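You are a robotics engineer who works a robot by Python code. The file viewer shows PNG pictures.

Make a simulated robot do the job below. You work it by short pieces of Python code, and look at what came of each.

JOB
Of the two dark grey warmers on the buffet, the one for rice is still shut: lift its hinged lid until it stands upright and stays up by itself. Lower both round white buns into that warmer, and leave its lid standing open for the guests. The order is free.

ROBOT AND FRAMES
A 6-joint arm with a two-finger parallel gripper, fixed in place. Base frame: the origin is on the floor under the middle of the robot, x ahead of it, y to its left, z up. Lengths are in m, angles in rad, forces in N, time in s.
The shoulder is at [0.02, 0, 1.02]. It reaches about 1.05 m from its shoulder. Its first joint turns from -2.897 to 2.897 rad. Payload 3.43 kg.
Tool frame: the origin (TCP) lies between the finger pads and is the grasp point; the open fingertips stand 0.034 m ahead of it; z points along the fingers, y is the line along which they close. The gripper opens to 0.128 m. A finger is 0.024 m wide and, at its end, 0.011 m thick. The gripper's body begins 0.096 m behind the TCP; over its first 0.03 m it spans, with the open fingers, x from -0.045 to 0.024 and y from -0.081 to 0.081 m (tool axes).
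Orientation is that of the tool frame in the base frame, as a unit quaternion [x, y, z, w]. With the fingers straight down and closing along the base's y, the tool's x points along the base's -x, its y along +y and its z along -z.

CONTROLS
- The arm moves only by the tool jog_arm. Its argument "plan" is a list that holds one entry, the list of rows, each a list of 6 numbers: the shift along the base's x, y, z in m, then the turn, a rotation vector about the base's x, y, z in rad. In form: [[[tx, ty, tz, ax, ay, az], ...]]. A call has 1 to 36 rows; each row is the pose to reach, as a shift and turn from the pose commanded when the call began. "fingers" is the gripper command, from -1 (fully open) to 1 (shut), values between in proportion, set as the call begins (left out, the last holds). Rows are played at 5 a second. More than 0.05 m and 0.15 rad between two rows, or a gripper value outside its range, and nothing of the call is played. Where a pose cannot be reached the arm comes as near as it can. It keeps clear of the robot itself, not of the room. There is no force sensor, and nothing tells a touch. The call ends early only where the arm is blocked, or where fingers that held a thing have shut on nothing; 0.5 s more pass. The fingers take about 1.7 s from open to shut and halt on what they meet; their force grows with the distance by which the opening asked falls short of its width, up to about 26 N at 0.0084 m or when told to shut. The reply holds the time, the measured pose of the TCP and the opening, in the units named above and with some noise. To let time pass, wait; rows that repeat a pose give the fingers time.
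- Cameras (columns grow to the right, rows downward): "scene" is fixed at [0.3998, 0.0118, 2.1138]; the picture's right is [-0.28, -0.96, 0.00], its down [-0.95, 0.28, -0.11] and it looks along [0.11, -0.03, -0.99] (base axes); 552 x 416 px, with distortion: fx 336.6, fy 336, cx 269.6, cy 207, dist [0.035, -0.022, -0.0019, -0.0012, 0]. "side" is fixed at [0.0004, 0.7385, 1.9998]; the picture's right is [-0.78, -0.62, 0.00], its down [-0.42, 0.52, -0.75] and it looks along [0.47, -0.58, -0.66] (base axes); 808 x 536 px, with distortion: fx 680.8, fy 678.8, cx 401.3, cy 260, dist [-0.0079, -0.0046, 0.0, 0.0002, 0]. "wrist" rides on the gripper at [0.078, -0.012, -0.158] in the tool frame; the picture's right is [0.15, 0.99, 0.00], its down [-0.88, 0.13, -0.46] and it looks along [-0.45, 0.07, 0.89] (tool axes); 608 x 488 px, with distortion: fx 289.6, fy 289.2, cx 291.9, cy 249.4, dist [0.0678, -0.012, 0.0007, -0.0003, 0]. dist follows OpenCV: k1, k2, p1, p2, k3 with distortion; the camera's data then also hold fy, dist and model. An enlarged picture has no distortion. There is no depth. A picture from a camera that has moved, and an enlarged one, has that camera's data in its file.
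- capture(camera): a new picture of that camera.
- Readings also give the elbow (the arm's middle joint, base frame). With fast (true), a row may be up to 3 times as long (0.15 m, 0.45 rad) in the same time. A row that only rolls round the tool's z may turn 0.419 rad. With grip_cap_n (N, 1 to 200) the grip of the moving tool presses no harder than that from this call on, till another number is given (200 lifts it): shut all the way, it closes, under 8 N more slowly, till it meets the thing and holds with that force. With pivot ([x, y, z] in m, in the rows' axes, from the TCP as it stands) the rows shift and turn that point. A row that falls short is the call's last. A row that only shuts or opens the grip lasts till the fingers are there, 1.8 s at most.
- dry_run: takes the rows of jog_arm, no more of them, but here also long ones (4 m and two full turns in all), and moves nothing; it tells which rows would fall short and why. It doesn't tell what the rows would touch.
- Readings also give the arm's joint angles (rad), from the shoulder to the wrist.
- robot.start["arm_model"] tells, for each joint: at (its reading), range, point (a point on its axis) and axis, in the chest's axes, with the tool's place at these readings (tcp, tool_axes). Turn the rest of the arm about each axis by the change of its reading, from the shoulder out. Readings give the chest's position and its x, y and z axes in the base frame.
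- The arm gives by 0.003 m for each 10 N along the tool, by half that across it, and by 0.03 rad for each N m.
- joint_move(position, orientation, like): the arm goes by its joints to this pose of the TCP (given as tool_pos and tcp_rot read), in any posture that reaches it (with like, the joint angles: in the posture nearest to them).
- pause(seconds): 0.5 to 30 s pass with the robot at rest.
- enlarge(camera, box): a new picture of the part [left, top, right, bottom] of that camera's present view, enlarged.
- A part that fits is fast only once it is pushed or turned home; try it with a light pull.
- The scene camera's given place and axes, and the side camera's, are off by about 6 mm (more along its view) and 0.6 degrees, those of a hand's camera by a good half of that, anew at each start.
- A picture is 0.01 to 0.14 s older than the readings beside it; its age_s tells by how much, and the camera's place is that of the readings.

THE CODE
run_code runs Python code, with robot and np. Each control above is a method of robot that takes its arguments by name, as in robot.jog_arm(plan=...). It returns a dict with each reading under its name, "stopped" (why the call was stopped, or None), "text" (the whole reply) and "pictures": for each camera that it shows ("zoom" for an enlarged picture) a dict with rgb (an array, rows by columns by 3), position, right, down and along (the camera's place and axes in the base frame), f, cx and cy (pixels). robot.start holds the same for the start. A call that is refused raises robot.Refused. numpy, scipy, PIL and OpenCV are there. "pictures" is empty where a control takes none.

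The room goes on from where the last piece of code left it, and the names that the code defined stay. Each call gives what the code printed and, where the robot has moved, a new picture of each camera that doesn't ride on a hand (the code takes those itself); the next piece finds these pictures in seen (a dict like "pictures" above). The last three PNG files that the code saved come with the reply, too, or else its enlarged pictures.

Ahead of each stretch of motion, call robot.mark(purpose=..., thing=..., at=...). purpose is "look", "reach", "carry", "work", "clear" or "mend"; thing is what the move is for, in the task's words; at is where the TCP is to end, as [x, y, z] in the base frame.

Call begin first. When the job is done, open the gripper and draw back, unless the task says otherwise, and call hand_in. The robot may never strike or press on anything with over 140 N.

Request:
begin()

```text
The code runs in /workdir/runs/start0.
time: 0.0
tool_pos: [0.336, -0.0211, 1.2814]
tcp_rot: [0.0, 1.0, -0.001, 0.0]
grip_width: 0.128
joint angles: [0.063, -0.276, 0.0, 1.644, 0.002, 1.773, -0.063]
elbow: [-0.0505, 0.0034, 1.4127]
chest position: [0.0009, -0.0007, 1.0178]
chest axes: [[1.0, 0.0, -0.0001], [0.0, 1.0, 0.0], [0.0001, 0.0, 1.0]]
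at 0 s; pictures: scene, side
```

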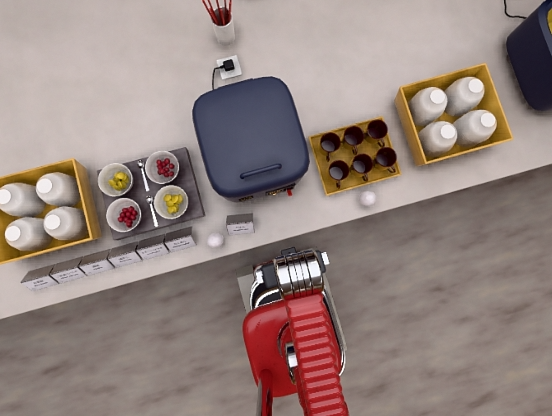

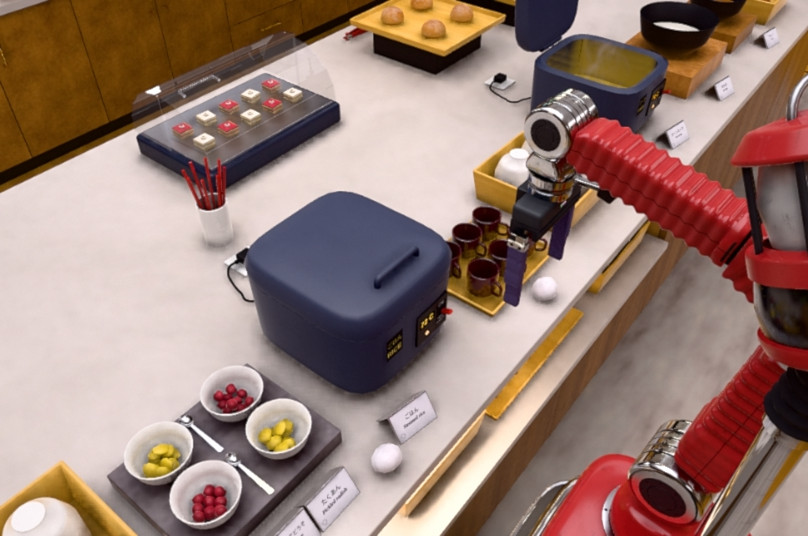

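```python
import json
from PIL import Image
s=robot.start
for k,v in s.items():
    if k not in('pictures',): print(k,v)
for c,p in s['pictures'].items():
    print(c,{k:v for k,v in p.items() if k!='rgb'})
z1=robot.enlarge(camera='scene',box=[170,50,330,230])
z2=robot.enlarge(camera='side',box=[225,170,475,410])
for z in (z1,z2):
    print({k:(v if k!='rgb' else v.shape) for k,v in z['pictures']['zoom'].items()})
Image.fromarray(z1['pictures']['zoom']['rgb']).save('z1.png')
Image.fromarray(z2['pictures']['zoom']['rgb']).save('z2.png')
w0=robot.capture(camera='wrist')
print({k:(v if k!='rgb' else v.shape) for k,v in w0['pictures']['wrist'].items()})
Image.fromarray(w0['pictures']['wrist']['rgb']).save('w0.png')
```

```text
stopped None
text time: 0.0
tool_pos: [0.336, -0.0211, 1.2814]
tcp_rot: [0.0, 1.0, -0.001, 0.0]
grip_width: 0.128
joint angles: [0.063, -0.276, 0.0, 1.644, 0.002, 1.773, -0.063]
elbow: [-0.0505, 0.0034, 1.4127]
chest position: [0.0009, -0.0007, 1.0178]
chest axes: [[1.0, 0.0, -0.0001], [0.0, 1.0, 0.0], [0.0001, 0.0, 1.0]]
time 0.0
tool_pos [0.336, -0.0211, 1.2814]
tcp_rot [0.0, 1.0, -0.001, 0.0]
grip_width 0.128
joint angles [0.063, -0.276, 0.0, 1.644, 0.002, 1.773, -0.063]
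elbow [-0.0505, 0.0034, 1.4127]
chest position [0.0009, -0.0007, 1.0178]
chest axes [[1.0, 0.0, -0.0001], [0.0, 1.0, 0.0], [0.0001, 0.0, 1.0]]
arm_model {'at': [0.06336, -0.27576, 0.0, 1.6434, 0.00087, 1.7736, -0.06301], 'range': [[-2.86234, 2.86234], [-1.46608, 2.05949], [0.0, 0.0], [0.03491, 2.56563], [-2.86234, 2.86234], [-2.00713, 2.00713], [-3.00197, 3.00197]], 'point': [[0.0199, 0.0, -0.1735], [0.0199, 0.0, 0.0015], [-0.0126, 0.002, 0.1165], [-0.05, 0.0044, 0.3957], [0.0676, -0.0031, 0.4609], [0.3345, -0.02, 0.516], [0.3345, -0.0199, 0.446]], 'axis': [[0.0001, 0.0, -1.0], [0.0632, 0.998, 0.0], [0.0, 0.0, 0.0], [0.0632, 0.998, 0.0], [0.9775, -0.0619, 0.2019], [0.0631, 0.998, 0.0009], [0.0005, 0.0009, -1.0]], 'slides': [False, False, False, False, False, False, False], 'tcp': [0.3346, -0.0197, 0.265], 'tool_axes': [[-1.0, 0.0002, -0.0005], [0.0002, 1.0, 0.0009], [0.0005, 0.0009, -1.0]]}
scene {'position': array([0.3998, 0.0118, 2.1138]), 'right': array([-0.2774, -0.9608,  0.    ]), 'down': array([-0.9549,  0.2757, -0.11  ]), 'along': array([ 0.1057, -0.0305, -0.9939]), 'f': 336.6, 'cx': 269.6, 'cy': 207.0, 'fy': 336.0, 'dist': array([ 0.035 , -0.022 , -0.0019, -0.0012,  0.    ]), 'model': 'radial', 'age_s': 0.024}
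wrist {'position': array([ 0.2592, -0.0311,  1.441 ]), 'right': array([-0.1447,  0.9894,  0.0014]), 'down': array([0.8809, 0.1283, 0.4555]), 'along': array([ 0.4506,  0.0672, -0.8902]), 'f': 289.6, 'cx': 291.9, 'cy': 249.4, 'fy': 289.2, 'dist': array([ 0.0678, -0.012 ,  0.0007, -0.0003,  0.    ]), 'model': 'radial', 'age_s': 0.042}
side {'position': array([4.0000e-04, 7.3850e-01, 1.9998e+00]), 'right': array([-0.7809, -0.6246,  0.    ]), 'down': array([-0.4153,  0.5192, -0.747 ]), 'along': array([ 0.4666, -0.5833, -0.6649]), 'f': 680.8, 'cx': 401.3, 'cy': 260.0, 'fy': 678.8, 'dist': array([-0.0079, -0.0046,  0.    ,  0.0002,  0.    ]), 'model': 'radial', 'age_s': 0.016}
{'position': array([0.3998, 0.0118, 2.1138]), 'right': array([-0.2774, -0.9608,  0.    ]), 'down': array([-0.9549,  0.2757, -0.11  ]), 'along': array([ 0.1057, -0.0305, -0.9939]), 'f': 785.2, 'cx': 321.2, 'cy': 363.4, 'age_s': 0.024, 'rgb': (417, 552, 3)}
{'position': array([4.0000e-04, 7.3850e-01, 1.9998e+00]), 'right': array([-0.7809, -0.6246,  0.    ]), 'down': array([-0.4153,  0.5192, -0.747 ]), 'along': array([ 0.4666, -0.5833, -0.6649]), 'f': 1522.1, 'cx': 518.8, 'cy': 201.8, 'age_s': 0.016, 'rgb': (539, 808, 3)}
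{'position': array([ 0.2592, -0.0311,  1.441 ]), 'right': array([-0.1447,  0.9894,  0.0014]), 'down': array([0.8809, 0.1283, 0.4555]), 'along': array([ 0.4506,  0.0672, -0.8902]), 'f': 289.6, 'cx': 291.9, 'cy': 249.4, 'fy': 289.2, 'dist': array([ 0.0678, -0.012 ,  0.0007, -0.0003,  0.    ]), 'model': 'radial', 'age_s': 0.042, 'rgb': (488, 608, 3)}
at 0 s; pictures: z1.png, z2.png, w0.png
```

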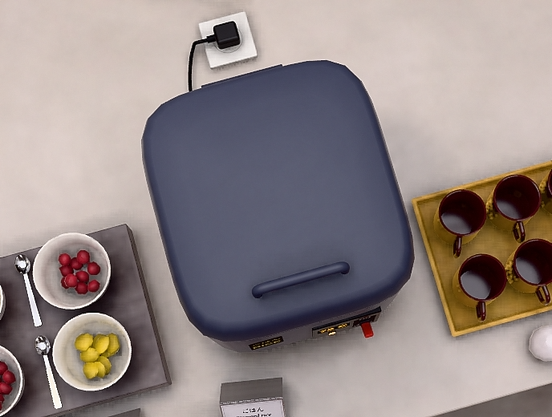

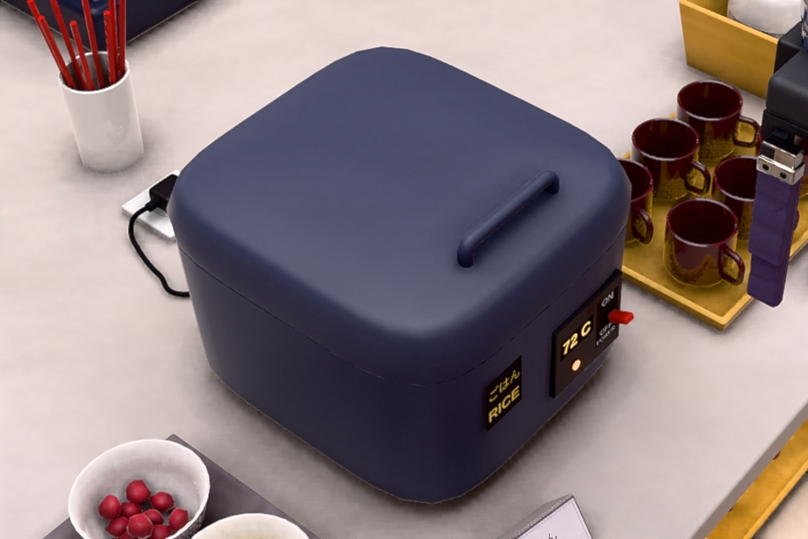

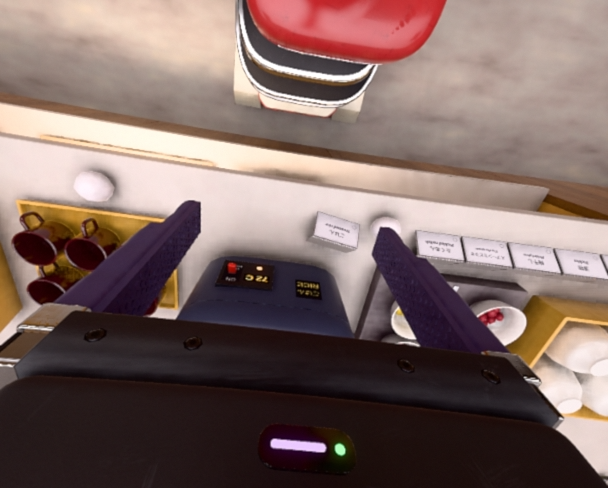

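```python
import cv2
def ray(p,u,v):
    if 'dist' in p and p.get('dist') is not None:
        K=np.array([[p['f'],0,p['cx']],[0,p.get('fy',p['f']),p['cy']],[0,0,1]])
        x,y=cv2.undistortPoints(np.array([[[u,v]]],float),K,np.array(p['dist']))[0,0]
    else:
        x=(u-p['cx'])/p['f'];y=(v-p['cy'])/p.get('fy',p['f'])
    d=x*np.array(p['right'])+y*np.array(p['down'])+np.array(p['along'])
    return np.array(p['position']),d/np.linalg.norm(d)
def tri(*obs):
    A=np.zeros((3,3));b=np.zeros(3);R=[]
    for p,u,v in obs:
        o,d=ray(p,u,v);M=np.eye(3)-np.outer(d,d);A+=M;b+=M@o;R.append((o,M))
    X=np.linalg.solve(A,b)
    return X.round(4),[round(float(np.linalg.norm(M@(X-o))),4) for o,M in R]
def onz(p,u,v,z):
    o,d=ray(p,u,v);return (o+d*(z-o[2])/d[2]).round(4)
def proj(p,X):
    X=np.atleast_2d(X)-p['position']
    c=np.stack([X@p['right'],X@p['down'],X@p['along']],1)
    K=np.array([[p['f'],0,p['cx']],[0,p.get('fy',p['f']),p['cy']],[0,0,1]])
    return cv2.projectPoints(c,np.zeros(3),np.zeros(3),K,np.array(p.get('dist',np.zeros(5))))[0][:,0]
def zoom(cam,box,name):
    p=robot.enlarge(camera=cam,box=box)['pictures']['zoom']
    Image.fromarray(p['rgb']).save(name+'.png');return p
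S0=s['pictures']
Z1=z1['pictures']['zoom'];Z2=z2['pictures']['zoom']
A=zoom('scene',[225,150,305,210],'a')
B=zoom('side',[350,230,455,300],'b')
C=zoom('side',[480,0,690,140],'c')
```

```text
at 0 s; pictures: a.png, b.png, c.png
```

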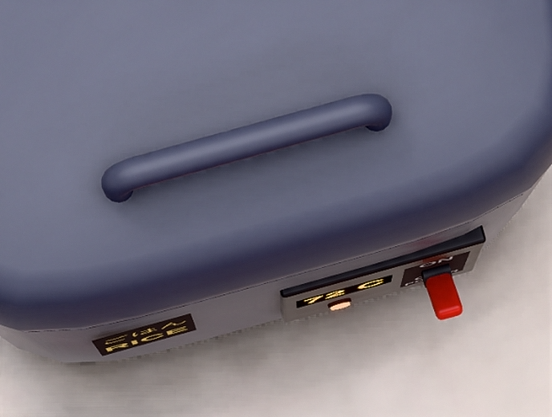

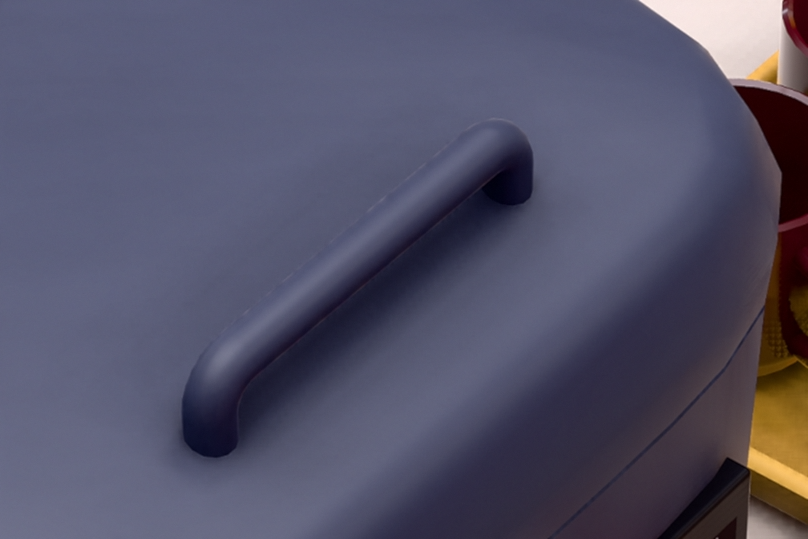

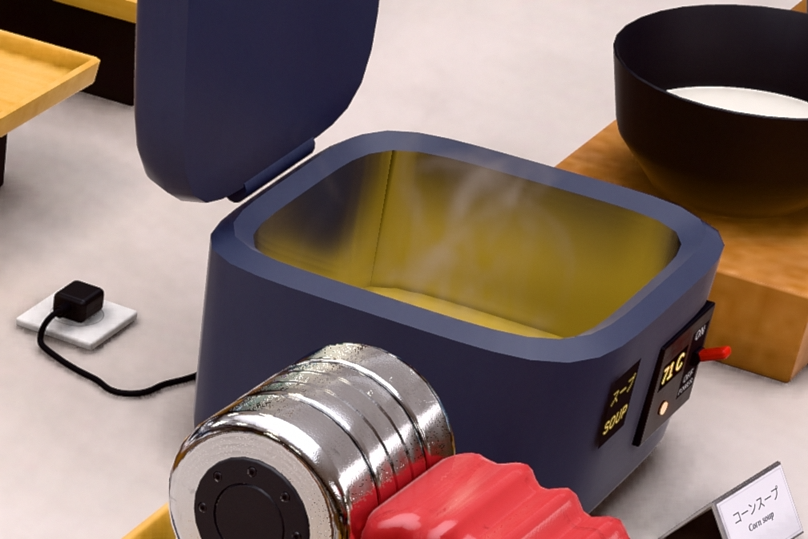

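```python
print('left top',tri((A,118,180),(B,212,372)))
print('right top',tri((A,376,108),(B,509,141)))
print('left foot',tri((A,118,188),(B,210,438)))
print('right foot',tri((A,377,117),(B,508,187)))
W0=w0['pictures']['wrist']
print('switch',tri((A,449,311),(Z2,629,317)), tri((A,449,311),(Z2,629,317),(W0,232,265)))
print('lamp',tri((A,340,305),(Z2,576,365)), tri((A,340,305),(Z2,576,365),(W0,259.5,268.5)))
D=zoom('scene',[190,200,270,260],'a')
E=zoom('side',[350,385,485,485],'b')
F=zoom('scene',[200,50,290,118],'c')
```

```text
left top (array([0.6195, 0.0348, 1.1197]), [0.001, 0.001])
right top (array([ 0.6191, -0.0826,  1.1162]), [0.0002, 0.0002])
left foot (array([0.6204, 0.0361, 1.0977]), [0.0005, 0.0005])
right foot (array([ 0.619 , -0.0832,  1.0998]), [0.0006, 0.0006])
switch (array([ 0.5418, -0.1029,  0.9693]), [0.0006, 0.0006]) (array([ 0.5419, -0.1016,  0.9727]), [0.0007, 0.0022, 0.0023])
lamp (array([ 0.5655, -0.0538,  0.9285]), [0.0004, 0.0004]) (array([ 0.5656, -0.0522,  0.9331]), [0.0012, 0.0027, 0.003])
at 0 s; pictures: a.png, b.png, c.png
```

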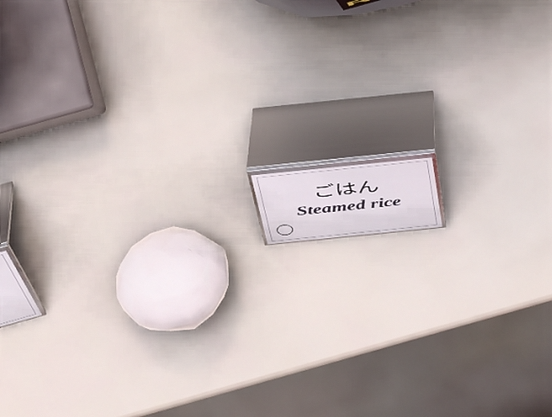

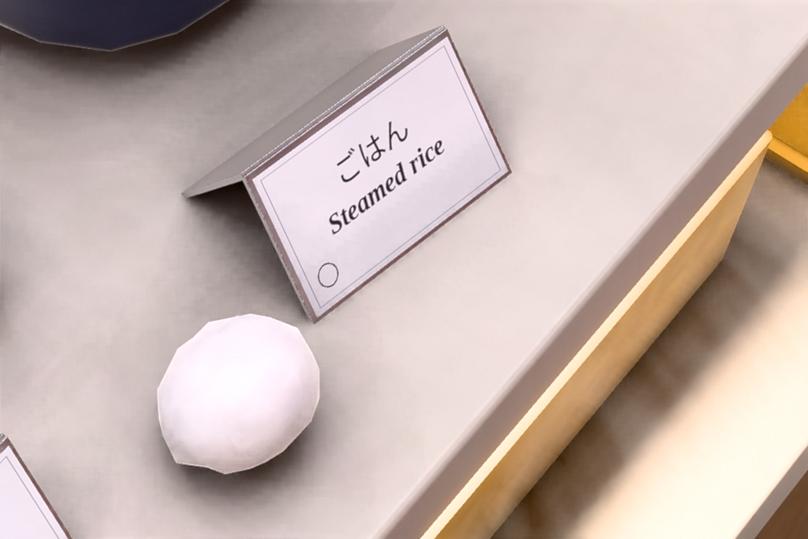

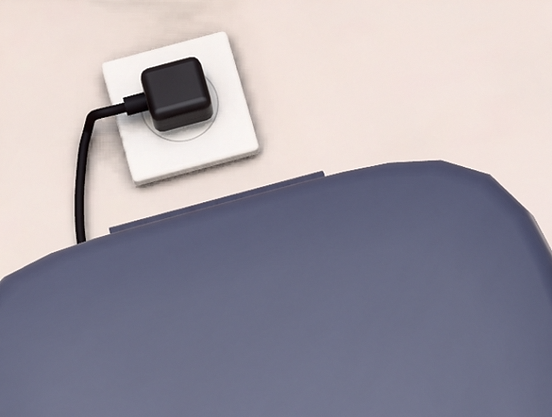

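```python
G=zoom('scene',[330,165,410,225],'a')
H=zoom('side',[480,240,615,330],'b')
I=zoom('scene',[452,0,552,120],'c')
```

```text
at 0 s; pictures: a.png, b.png, c.png
```

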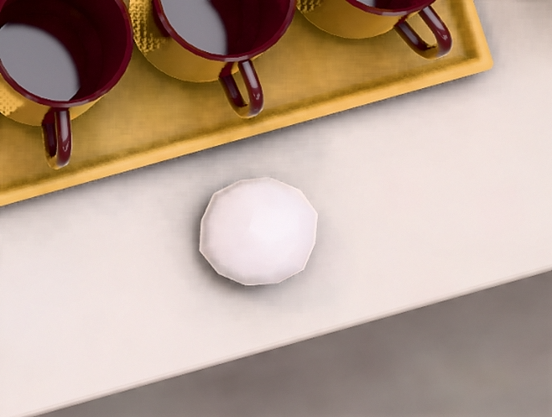

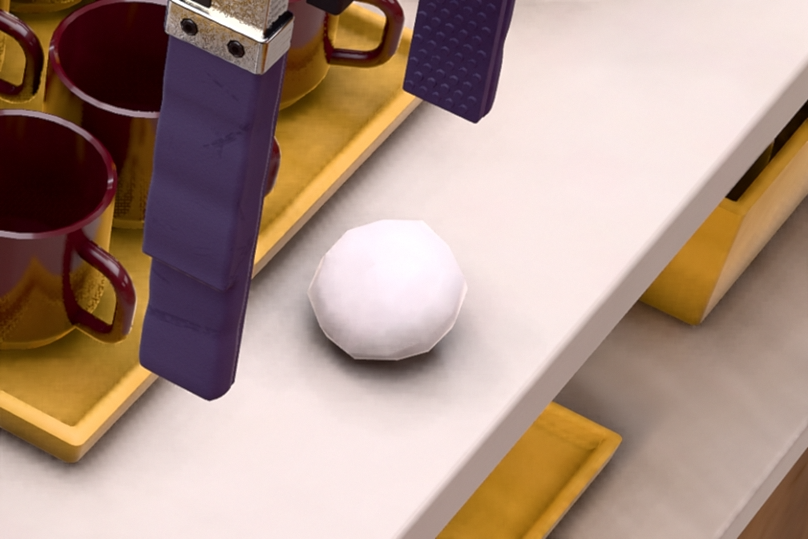

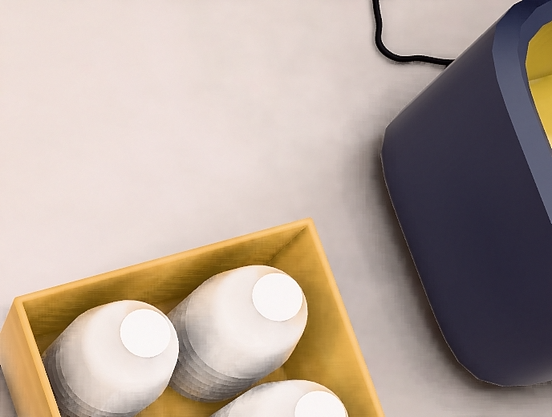

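```python
print('bunL',tri((D,172.5,279),(E,239,394)))
print('bunR',tri((G,258,231),(H,388,290)),tri((G,258,231),(H,388,290),(W0,94.5,185.5)))
print('sign fl',tri((D,265,245),(E,315,322)))
print('sign fr',tri((D,445,227),(E,511,173)))
print('sign tl',tri((D,247,169),(E,245,177)))
print('sign tr',tri((D,436,150),(E,444,27)))
print('sign bl',tri((D,253,108),(E,182,193)))
print('tray corner',tri((Z1,453,335),(H,75,440)))
for nm,p,uvs in (('edge scene',D,[(135,416),(551,302)]),('edge G',G,[(30,415),(551,268)]),('edge E',E,[(372,538),(807,40)])):
    print(nm,[onz(p,u,v,0.85) for u,v in uvs])
for z in (1.02,1.04,1.06,1.08):
    print(z,'hinge',onz(F,109,228,z),onz(F,324,171,z))
    print('  seam scene',onz(A,30,331,z),onz(A,250,290,z),onz(A,470,222,z),' side',onz(B,552,538,z),onz(B,725,370,z), onz(Z2,430,384,z),onz(Z2,300,332,z),onz(Z2,215,277,z))
```

```text
bunL (array([0.4684, 0.2003, 0.8618]), [0.0018, 0.0018])
bunR (array([ 0.462 , -0.3847,  0.8713]), [0.0007, 0.0007]) (array([ 0.4625, -0.3839,  0.8729]), [0.0001, 0.0017, 0.0017])
sign fl (array([0.4736, 0.1504, 0.8417]), [0.0015, 0.0015])
sign fr (array([0.4559, 0.0536, 0.8423]), [0.0014, 0.0014])
sign tl (array([0.5117, 0.1436, 0.8901]), [0.0016, 0.0016])
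sign tr (array([0.4943, 0.0458, 0.8921]), [0.0007, 0.0007])
sign bl (array([0.5481, 0.1372, 0.8405]), [0.0011, 0.0011])
tray corner (array([ 0.5175, -0.2432,  0.8642]), [0.0006, 0.0006])
edge scene [array([0.4056, 0.2414, 0.85  ]), array([0.4021, 0.0101, 0.85  ])]
edge G [array([ 0.4023, -0.2417,  0.85  ]), array([ 0.4001, -0.5382,  0.85  ])]
edge E [array([0.3999, 0.2087, 0.85  ]), array([ 0.3985, -0.064 ,  0.85  ])]
1.02 hinge [0.9563 0.0336 1.02  ] [ 0.9552 -0.0894  1.02  ]
  seam scene [0.5819 0.0963 1.02  ] [ 0.5719 -0.0094  1.02  ] [ 0.5743 -0.1194  1.02  ]  side [ 0.5791 -0.0516  1.02  ] [ 0.5815 -0.1328  1.02  ] [0.6011 0.1089 1.02  ] [0.7309 0.1347 1.02  ] [0.8408 0.134  1.02  ]
1.04 hinge [0.9462 0.0332 1.04  ] [ 0.9451 -0.0876  1.04  ]
  seam scene [0.5786 0.0948 1.04  ] [ 0.5687 -0.0091  1.04  ] [ 0.5711 -0.117   1.04  ]  side [ 0.5673 -0.0355  1.04  ] [ 0.5697 -0.115   1.04  ] [0.5888 0.1218 1.04  ] [0.7159 0.147  1.04  ] [0.8236 0.1463 1.04  ]
1.06 hinge [0.936  0.0328 1.06  ] [ 0.9349 -0.0857  1.06  ]
  seam scene [0.5753 0.0932 1.06  ] [ 0.5656 -0.0087  1.06  ] [ 0.5679 -0.1146  1.06  ]  side [ 0.5555 -0.0194  1.06  ] [ 0.5578 -0.0972  1.06  ] [0.5766 0.1346 1.06  ] [0.701  0.1594 1.06  ] [0.8065 0.1587 1.06  ]
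1.08 hinge [0.9258 0.0324 1.08  ] [ 0.9247 -0.0839  1.08  ]
  seam scene [0.572  0.0917 1.08  ] [ 0.5625 -0.0083  1.08  ] [ 0.5647 -0.1122  1.08  ]  side [ 0.5437 -0.0032  1.08  ] [ 0.5459 -0.0794  1.08  ] [0.5643 0.1475 1.08  ] [0.6861 0.1717 1.08  ] [0.7893 0.171  1.08  ]
at 0 s; pictures: none, as the robot has not moved
```

```python
J=zoom('side',[460,180,640,312],'a')
K=zoom('side',[495,0,615,80],'b')
L=zoom('wrist',[0,150,608,420],'c')
print(L['f'],L['cx'],L['cy'],L['rgb'].shape)
tp=np.array(s['tool_pos'])
for sy in (1,-1):
    pts=[tp+[dx,sy*dy,-0.034] for dx in(-0.012,0.012) for dy in (0.064,0.075)]
    print(sy,proj(J,pts).round(1).tolist(),proj(H,pts).round(1).tolist(),proj(W0,pts).round(1).tolist())
```

```text
305.9 292.5 231.7 (486, 608, 3)
1 [[274.9, 500.4], [259.7, 516.5], [221.3, 472.8], [206.0, 488.5]] [[229.7, 375.0], [207.4, 398.6], [151.1, 334.4], [128.6, 357.5]] [[381.6, 219.0], [396.8, 221.0], [372.4, 248.8], [386.8, 250.7]]
-1 [[439.0, 326.4], [452.1, 312.5], [387.3, 302.3], [400.6, 288.6]] [[470.5, 119.6], [489.7, 99.3], [394.7, 84.2], [414.2, 64.2]] [[198.8, 193.4], [182.0, 190.9], [198.9, 225.9], [183.0, 223.7]]
at 0 s; pictures: a.png, b.png, c.png
```

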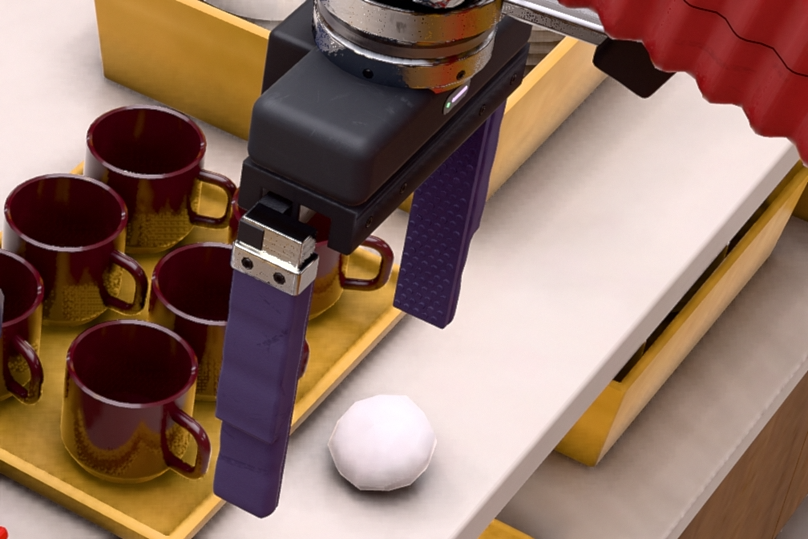

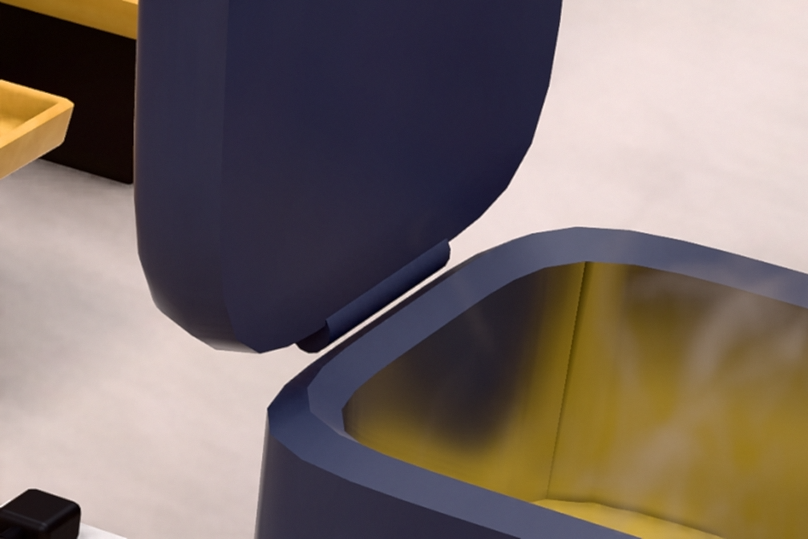

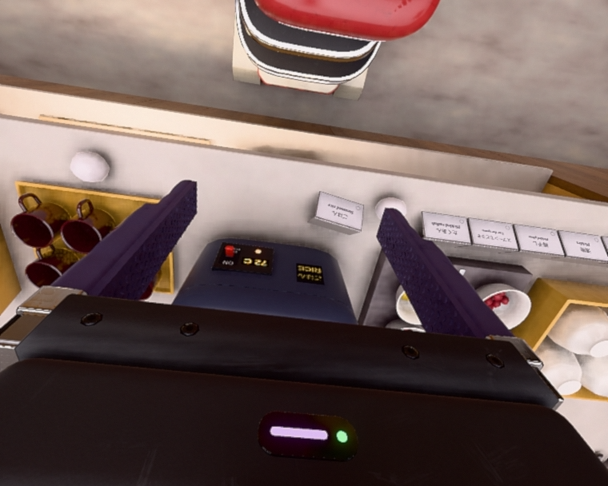

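```python
M1=zoom('wrist',[110,185,220,273],'a')
M2=zoom('wrist',[350,210,460,298],'b')
M3=zoom('wrist',[200,195,375,335],'c')
for M in (M1,M2,M3): print(M['f'],M['cx'],M['cy'],M['position'])
for sy,M in ((1,M2),(-1,M1)):
    pts=[tp+[dx,sy*dy,-0.034+dz] for dz in (0,0.03) for dx in(-0.012,0.012) for dy in (0.064,0.075)]
    print(sy,proj(M,pts).round(1).tolist())
```

```text
1608.8 995.2 355.9 [ 0.2592 -0.0311  1.441 ]
1604.4 -312.6 217.8 [ 0.2592 -0.0311  1.441 ]
1009.7 318.9 189.3 [ 0.2592 -0.0311  1.441 ]
1 [[181.3, 49.9], [263.7, 61.5], [131.0, 214.4], [209.6, 224.7], [255.0, 146.9], [349.4, 159.8], [193.6, 328.9], [282.8, 340.3]]
-1 [[482.5, 46.8], [391.7, 34.1], [482.3, 225.7], [396.3, 214.3], [402.9, 126.9], [297.6, 112.6], [407.4, 327.4], [308.4, 314.8]]
at 0 s; pictures: a.png, b.png, c.png
```

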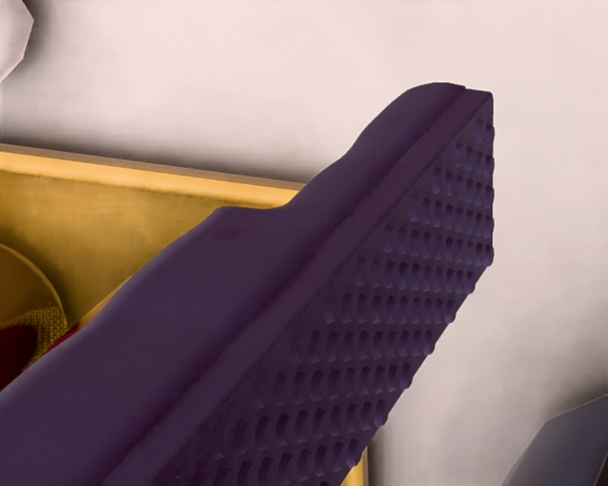

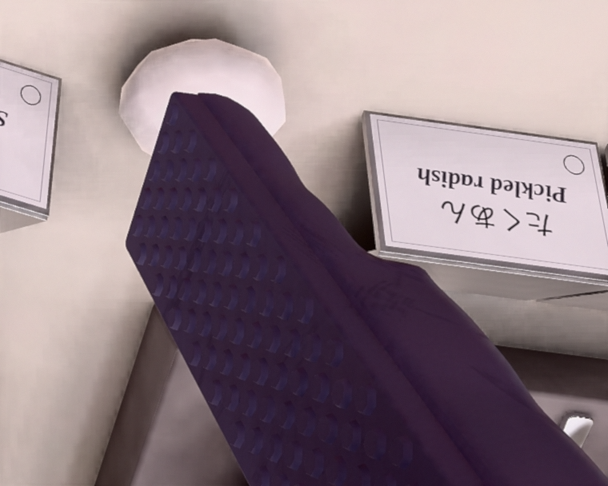

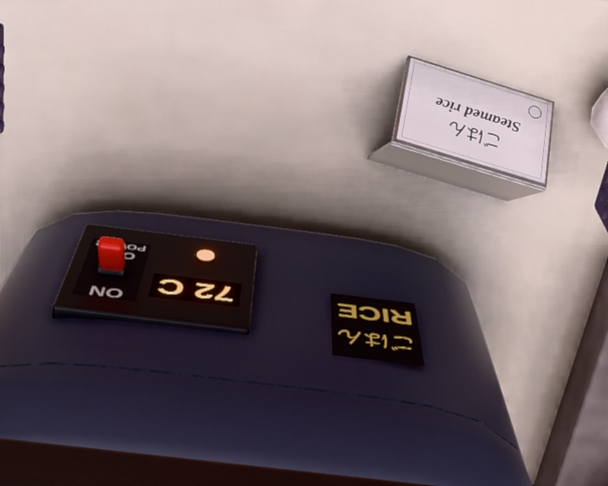

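```python
from scipy.spatial.transform import Rotation as Rot
from scipy.optimize import least_squares
print(w0['text'][:300])
def camR(p): return np.stack([p['right'],p['down'],p['along']],1)
def kind(p):
    if np.allclose(p['position'],S0['scene']['position']): return 0
    if np.allclose(p['position'],S0['side']['position']): return 1
    return 2
CAL=np.zeros((3,6))
def fix(p,cal=None):
    cal=CAL if cal is None else cal
    c=cal[kind(p)];R=camR(p);q=dict(p)
    q['position']=p['position']+R@c[:3]
    R2=R@Rot.from_rotvec(c[3:]).as_matrix()
    q['right'],q['down'],q['along']=R2.T
    return q
tp0=np.array([0.3365,-0.0202,1.2823])
known=[(tp0+[-0.0115,-0.064,-0.034],[(M1,493,92),(H,479,124)]),
 (tp0+[0.0115,-0.064,-0.034],[(M1,493,262),(H,403,90)]),
 (tp0+[-0.0115,0.064,-0.034],[(M2,172,92),(H,235,380)]),
 (tp0+[0.0115,0.064,-0.034],[(M2,126,245)])]
free={'lamp':[(A,340,305),(Z2,576,365),(M3,205.5,255.5)],
 'sfl':[(D,265,245),(E,315,322),(M3,554,101)],
 'sfr':[(D,445,227),(E,511,173),(M3,408,56)],
 'stl':[(D,247,169),(E,245,177),(M3,546,189)],
 'str':[(D,436,150),(E,444,27),(M3,391,140)],
 'sbl':[(D,253,108),(E,182,193),(M3,508,199)],
 'sbr':[(D,433,91),(M3,368,158)],
 'riceTL':[(A,92,340),(Z2,488,386),(M3,424,366)],
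 'riceTR':[(A,191,313),(Z2,521,355),(M3,333,354)],
 'panTL':[(A,280,292),(Z2,559,333),(M3,248,329)],
 'panTR':[(A,484,229),(B,748,470),(M3,52,308)],
 'bunR':[(G,258,231),(H,388,290),(W0,94.5,185.5)],
 'bunL':[(D,172.5,279),(E,239,394),(M2,202,104)],
 'hL':[(A,118,188),(B,210,438)],'hR':[(A,377,117),(B,508,187)]}
def bundle():
    global CAL,PT
    names=list(free);X0=np.array([tri(*free[n])[0] for n in names])
    def res(v):
        cal=v[:18].reshape(3,6);X=v[18:].reshape(-1,3);r=[]
        sg=np.array([[.004,.004,.007,.006,.006,.006]]*2+[[.0025,.0025,.004,.004,.004,.004]])
        r+=list((cal/sg).ravel())
        for P,obs in known+[(X[i],free[n]) for i,n in enumerate(names)]:
            for p,u,w in obs:
                q=fix(p,cal);d=np.linalg.norm(P-q['position'])
                r+=list((proj(q,P)[0]-[u,w])/np.hypot(1.0,0.0007*p['f']/d))
        return np.array(r)
    o=least_squares(res,np.r_[CAL.ravel(),X0.ravel()],loss='soft_l1',x_scale=0.003)
    CAL=o.x[:18].reshape(3,6);PT=dict(zip(names,o.x[18:].reshape(-1,3)))
    print(CAL.round(4),np.sqrt(np.mean(o.fun**2)),np.abs(o.fun).max())
    for n in names: print(n,PT[n].round(4))
bundle()
```

```text
taken
[[-0.0021 -0.0004 -0.0066 -0.0015  0.0006 -0.0065]
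 [-0.0024 -0.0014  0.0069  0.0002  0.0009  0.0002]
 [ 0.0003 -0.0043 -0.004  -0.0032  0.0013 -0.0005]] 0.5999017222390152 2.9727529819236125
lamp [ 0.5647 -0.0514  0.9352]
sfl [0.4718 0.1521 0.8513]
sfr [0.4551 0.0555 0.8507]
stl [0.5096 0.1459 0.9003]
str [0.4929 0.0479 0.8996]
sbl [0.5455 0.1394 0.8504]
sbr [0.5279 0.0423 0.8513]
riceTL [0.5695 0.0721 1.0113]
riceTR [0.5704 0.0235 1.0086]
panTL [ 0.5685 -0.0223  0.9991]
panTR [ 0.572  -0.1267  0.9954]
bunR [ 0.4634 -0.3843  0.8735]
bunL [0.4664 0.202  0.8724]
hL [0.6189 0.0388 1.1035]
hR [ 0.6186 -0.0807  1.1041]
at 0 s; pictures: none, as the robot has not moved
```

```python
def ony(p,u,v,y):
    o,d=ray(p,u,v);return (o+d*(y-o[1])/d[1]).round(4)
def xzline(p,u,v):
    o,d=ray(p,u,v);n=np.array([-d[2],d[0]]);n/=np.linalg.norm(n);return n,n@o[[0,2]]
Af,Bf,Ff,Z1f,Z2f,M3f=[fix(p) for p in (A,B,F,Z1,Z2,M3)]
print('left top',tri((Af,118,180),(Bf,212,372)))
print('right top',tri((Af,376,108),(Bf,509,141)))
ls=[xzline(Af,245,126),xzline(Af,252,155),xzline(Bf,350,227),xzline(Bf,385,268)]
print(ls)
# x,z,r
Am=np.array([[*ls[0][0],1],[*ls[1][0],-1],[*ls[2][0],1],[*ls[3][0],-1]]);print(np.linalg.lstsq(Am,[l[1] for l in ls],rcond=None)[:2])
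for z in (1.03,1.04,1.05):
    print(z,'hinge',onz(Ff,109,228,z),onz(Ff,324,171,z),'lidback',onz(Ff,218,202,z+.02))
    print('  seam scene',onz(Af,30,331,z),onz(Af,250,290,z),onz(Af,470,222,z),'\n  side',onz(Bf,552,538,z),onz(Bf,725,370,z), onz(Z2f,430,384,z),onz(Z2f,300,332,z),onz(Z2f,215,277,z),'\n  wrist',onz(M3f,60,364,z),onz(M3f,230,380,z),onz(M3f,400,404,z))
Image.fromarray(A['rgb']).crop((80,70,410,220)).resize((1320,600),Image.LANCZOS).save('a.png')
Image.fromarray(np.clip(B['rgb'].astype(float)*1.8,0,255).astype(np.uint8)).crop((160,100,560,480)).resize((1200,1140),Image.LANCZOS).save('b.png')
```

```text
left top (array([0.6181, 0.0376, 1.1251]), [0.0011, 0.0011])
right top (array([ 0.6187, -0.0801,  1.1202]), [0.0003, 0.0003])
[(array([0.97536855, 0.2205815 ]), np.float64(0.8579515056595534)), (array([0.97808577, 0.20820239]), np.float64(0.8327897678386372)), (array([0.81459045, 0.58003655]), np.float64(1.1628706490891367)), (array([0.82186328, 0.56968478]), np.float64(1.1422493589102272))]
(array([0.61873856, 1.12425732, 0.00660223]), array([7.77097844e-08]))
1.03 hinge [0.9522 0.0382 1.03  ] [ 0.9519 -0.0843  1.03  ] lidback [ 0.9404 -0.0226  1.05  ]
  seam scene [0.5791 0.0984 1.03  ] [ 0.5697 -0.007   1.03  ] [ 0.5729 -0.1166  1.03  ] 
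  side [ 0.5761 -0.0451  1.03  ] [ 0.5784 -0.1252  1.03  ] [0.5978 0.1133 1.03  ] [0.7258 0.1387 1.03  ] [0.8342 0.1379 1.03  ] 
  wrist [ 0.581  -0.1144  1.03  ] [ 0.5786 -0.0284  1.03  ] [0.5814 0.0601 1.03  ]
1.04 hinge [0.9471 0.038  1.04  ] [ 0.9469 -0.0834  1.04  ] lidback [ 0.9353 -0.0223  1.06  ]
  seam scene [0.5774 0.0976 1.04  ] [ 0.5682 -0.0069  1.04  ] [ 0.5713 -0.1154  1.04  ] 
  side [ 0.5702 -0.037   1.04  ] [ 0.5725 -0.1163  1.04  ] [0.5917 0.1197 1.04  ] [0.7184 0.1449 1.04  ] [0.8257 0.1441 1.04  ] 
  wrist [ 0.573  -0.1123  1.04  ] [ 0.5708 -0.0285  1.04  ] [0.5734 0.0578 1.04  ]
1.05 hinge [0.9421 0.0378 1.05  ] [ 0.9418 -0.0825  1.05  ] lidback [ 0.9303 -0.022   1.07  ]
  seam scene [0.5758 0.0969 1.05  ] [ 0.5666 -0.0067  1.05  ] [ 0.5697 -0.1142  1.05  ] 
  side [ 0.5643 -0.0289  1.05  ] [ 0.5666 -0.1074  1.05  ] [0.5856 0.1262 1.05  ] [0.7109 0.151  1.05  ] [0.8171 0.1503 1.05  ] 
  wrist [ 0.5651 -0.1103  1.05  ] [ 0.5629 -0.0286  1.05  ] [0.5655 0.0556 1.05  ]
at 0 s; pictures: a.png, b.png
```

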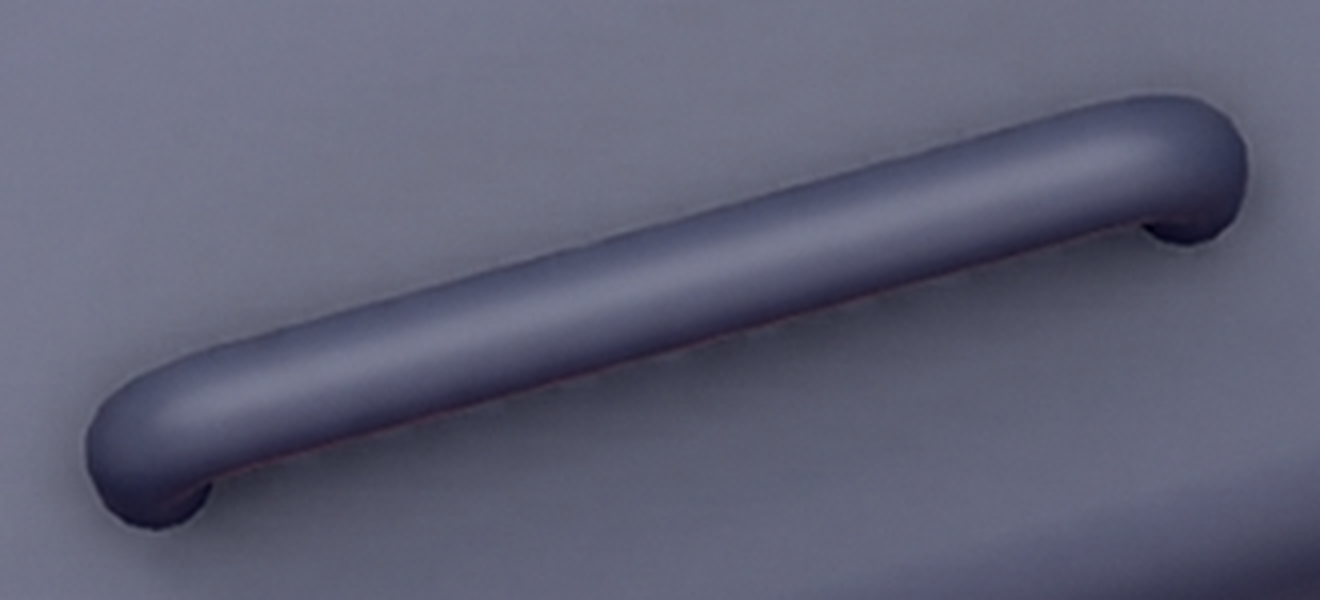

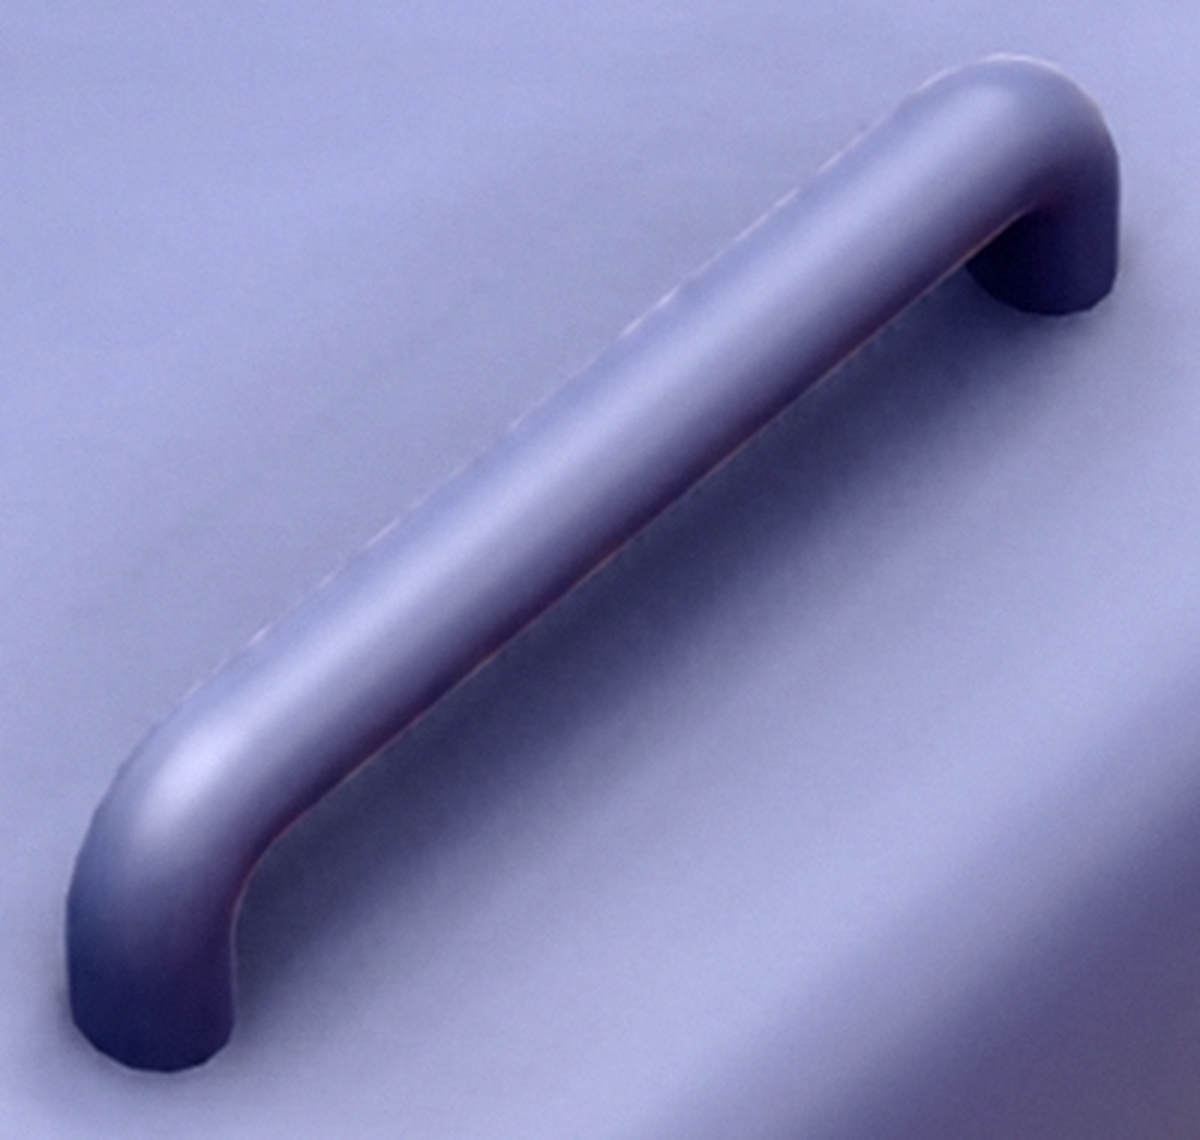

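```python
am=s['arm_model'];chest=np.array(s['chest position'])
def fk(q):
    R=np.eye(3);t=np.zeros(3)
    for i in range(7):
        ax=np.array(am['axis'][i])
        if not ax.any(): continue
        Ri=Rot.from_rotvec(ax/np.linalg.norm(ax)*(q[i]-am['at'][i])).as_matrix();p=np.array(am['point'][i])
        t=t+R@(p-Ri@p);R=R@Ri
    return R@am['tcp']+t+chest,R@np.array(am['tool_axes']).T
def ik(P,R,q0):
    def r(q):
        p,Rr=fk(q);return np.r_[p-P,0.3*Rot.from_matrix(Rr@R.T).as_rotvec(),1e-4*(q-q0)]
    o=least_squares(r,q0);return o.x,np.linalg.norm(o.fun[:6])
def Rp(pitch):
    a=np.radians(pitch);z=np.array([np.cos(a),0,-np.sin(a)]);x=np.array([0,-1.,0]);return np.stack([x,np.cross(z,x),z],1)
HG=np.array([0.9345,1.043]);BAR=np.array([0.6187,1.1243]);EDGE=np.array([0.568,1.043]);Y0=-0.002;GAP=0.081
def l2w(p,th):
    t=np.radians(th);v=np.array(p)-HG;return HG+[v[0]*np.cos(t)+v[1]*np.sin(t),-v[0]*np.sin(t)+v[1]*np.cos(t)]
def dn(al):
    a=np.radians(al);return np.array([np.cos(a),-np.sin(a)]),np.array([np.sin(a),np.cos(a)])
def hookpose(th,pitch,sd,off):
    d,n=dn(pitch-th);T=l2w(BAR+sd*d-off*n-0.034*d-GAP/2*n,th);return np.array([T[0],Y0,T[1]]),Rp(pitch)
def pushpose(th,pitch,under):
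    d,n=dn(pitch-th);T=l2w(EDGE+[under,0]-0.034*d+GAP/2*n,th);return np.array([T[0],Y0,T[1]]),Rp(pitch)
cmdP=np.array([0.336,-0.0207,1.282]);cmdR=Rot.from_quat([0,1,0,0]).as_matrix()
def ease(n,a=0.25):
    t=np.linspace(0,1,2001);v=np.minimum(1,np.minimum(t,1-t)/a);v=np.sin(v*np.pi/2);c=np.cumsum(v);c/=c[-1]
    return np.interp(np.arange(1,n+1)/n,t,c)
def line(P,R,n,P0=None,R0=None):
    P0=cmdP if P0 is None else P0;R0=cmdR if R0 is None else R0
    rv=Rot.from_matrix(R@R0.T).as_rotvec()
    return [(P0+(P-P0)*u,Rot.from_rotvec(rv*u).as_matrix()@R0) for u in ease(n)]
def rows(poses): return [[*map(float,P-cmdP),*map(float,Rot.from_matrix(R@cmdR.T).as_rotvec())] for P,R in poses]
def check(poses,q,every=1):
    q=np.array(q,float)
    for i,(P,R) in enumerate(poses):
        q,e=ik(P,R,q)
        if i%every==0 or i==len(poses)-1: print(i,P.round(3),q.round(2),round(e,4))
    return q
pre=hookpose(0,48,-0.03,0.0196)
q=check(line(*pre,16),s['joint angles'],3)
q=check([hookpose(0,48,.009,.0186),hookpose(18,48,.008,.0176),hookpose(28,48,-.002,.0126),pushpose(45,45,.03),pushpose(60,36,.04),pushpose(75,22,.048),pushpose(90,9,.055),pushpose(95,4,.055),pushpose(100,0,.055)],q)
# other lid's angle
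Kf=fix(K)
for e in (((222,250),(228,0)),((136,220),(139,0)),((552,72),(561,0))):
    n=np.cross(ray(Kf,*e[0])[1],ray(Kf,*e[1])[1]);v=np.cross(n,[0,1,0]);v*=np.sign(v[2]);print(90+np.degrees(np.arctan2(v[0],v[2])))
print(robot.dry_run(plan=[rows(line(*pre,16))])['text'])
```

```text
0 [ 0.339 -0.02   1.28 ] [ 0.06 -0.28 -0.    1.65 -0.01  1.76 -0.08] 0.0
3 [ 0.374 -0.017  1.253] [-0.02 -0.28 -0.    1.73 -0.1   1.57 -0.28] 0.0
6 [ 0.419 -0.013  1.218] [-0.08 -0.29 -0.    1.86 -0.18  1.29 -0.54] 0.0
9 [ 0.463 -0.008  1.184] [-0.08 -0.29  0.    1.99 -0.21  0.98 -0.84] 0.0
12 [ 0.508 -0.004  1.15 ] [-0.04 -0.26 -0.    2.1  -0.14  0.65 -1.25] 0.0
15 [ 0.531 -0.002  1.132] [ 0.   -0.22 -0.    2.14  0.01  0.49 -1.58] 0.0
0 [ 0.558 -0.002  1.103] [ 0.   -0.13 -0.    2.13  0.01  0.41 -1.58] 0.0
1 [ 0.599 -0.002  1.198] [ 0.   -0.08 -0.    1.84  0.    0.65 -1.58] 0.0
2 [ 0.63  -0.002  1.254] [ 0.   -0.   -0.    1.62  0.    0.8  -1.57] 0.0
3 [ 0.701 -0.002  1.334] [ 0.    0.19 -0.    1.21  0.    0.96 -1.57] 0.0
4 [ 0.768 -0.002  1.379] [ 0.    0.33 -0.    0.98  0.    0.89 -1.57] 0.0
5 [ 0.836 -0.002  1.401] [ 0.    0.42 -0.    0.92  0.    0.61 -1.57] 0.0
6 [ 0.907 -0.002  1.4  ] [ 0.    0.57 -0.    0.83  0.01  0.32 -1.58] 0.0
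7 [ 0.931 -0.002  1.396] [ 0.    0.63 -0.    0.8   0.01  0.21 -1.58] 0.0
8 [ 0.955 -0.002  1.39 ] [ 0.    0.71 -0.    0.72  0.01  0.14 -1.58] 0.0
96.58637889138619
96.50147962236686
92.97441495347812
every row is in reach
at 0 s; pictures: scene, side
```

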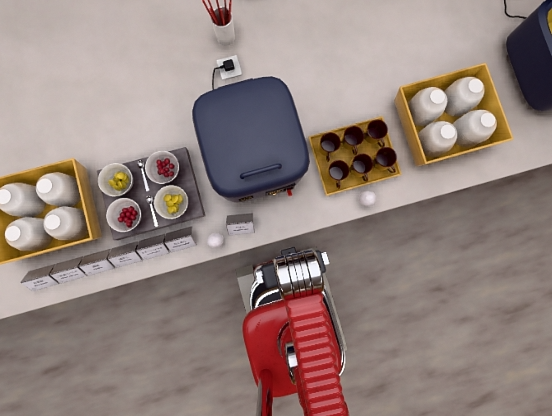

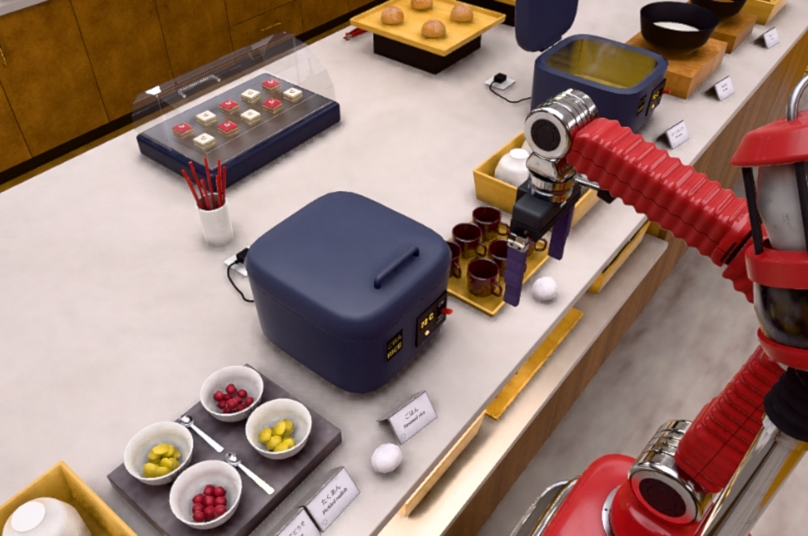

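```python
def fing(g): return float(np.clip(1-2*g/0.128,-1,1))
def go(poses,**kw):
    global cmdP,cmdR,last
    r=robot.jog_arm(plan=[rows(poses)],**kw);last=r
    if r['stopped']: print('STOPPED',r['text'])
    else: cmdP,cmdR=np.array(poses[-1][0]),poses[-1][1]
    print('t',r['time'],'pos',r['tool_pos'],'err',(np.array(r['tool_pos'])-poses[-1][0]).round(4),'rot',(Rot.from_quat(r['tcp_rot'])*Rot.from_matrix(poses[-1][1]).inv()).as_rotvec().round(3),'grip',r['grip_width'],r['joint angles'])
    return r
robot.mark(purpose='reach',thing="rice warmer's lid handle",at=hookpose(0,48,.009,.0186)[0].tolist())
r=go(line(*pre,16),fingers=fing(GAP));print(r['text'],list(r['pictures']))
W1=robot.capture(camera='wrist')['pictures']['wrist'];Image.fromarray(W1['rgb']).resize((1216,976),Image.LANCZOS).save('a.png')
B1=zoom('side',[350,210,485,300],'b')
A1=zoom('scene',[215,150,315,225],'c')
```

```text
t 4.2 pos [0.5301, -0.0011, 1.1317] err [-0.0011  0.0009  0.0001] rot [ 0.003 -0.004 -0.003] grip 0.0811 [0.003, -0.223, 0.0, 2.138, 0.007, 0.496, -1.574]
time: 4.2
tool_pos: [0.5301, -0.0011, 1.1317]
tcp_rot: [-0.658, 0.661, -0.254, 0.255]
grip_width: 0.0811
joint angles: [0.003, -0.223, 0.0, 2.138, 0.007, 0.496, -1.574]
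elbow: [-0.0291, -0.0011, 1.4152]
joints allow a turn about the tool's z of: [4.538, -1.396]
chest position: [0.0009, -0.0007, 1.0178]
chest axes: [[1.0, 0.0, -0.0001], [0.0, 1.0, 0.0], [0.0001, 0.0, 1.0]] []
at 4 s; pictures: scene, side, a.png, b.png, c.png
```

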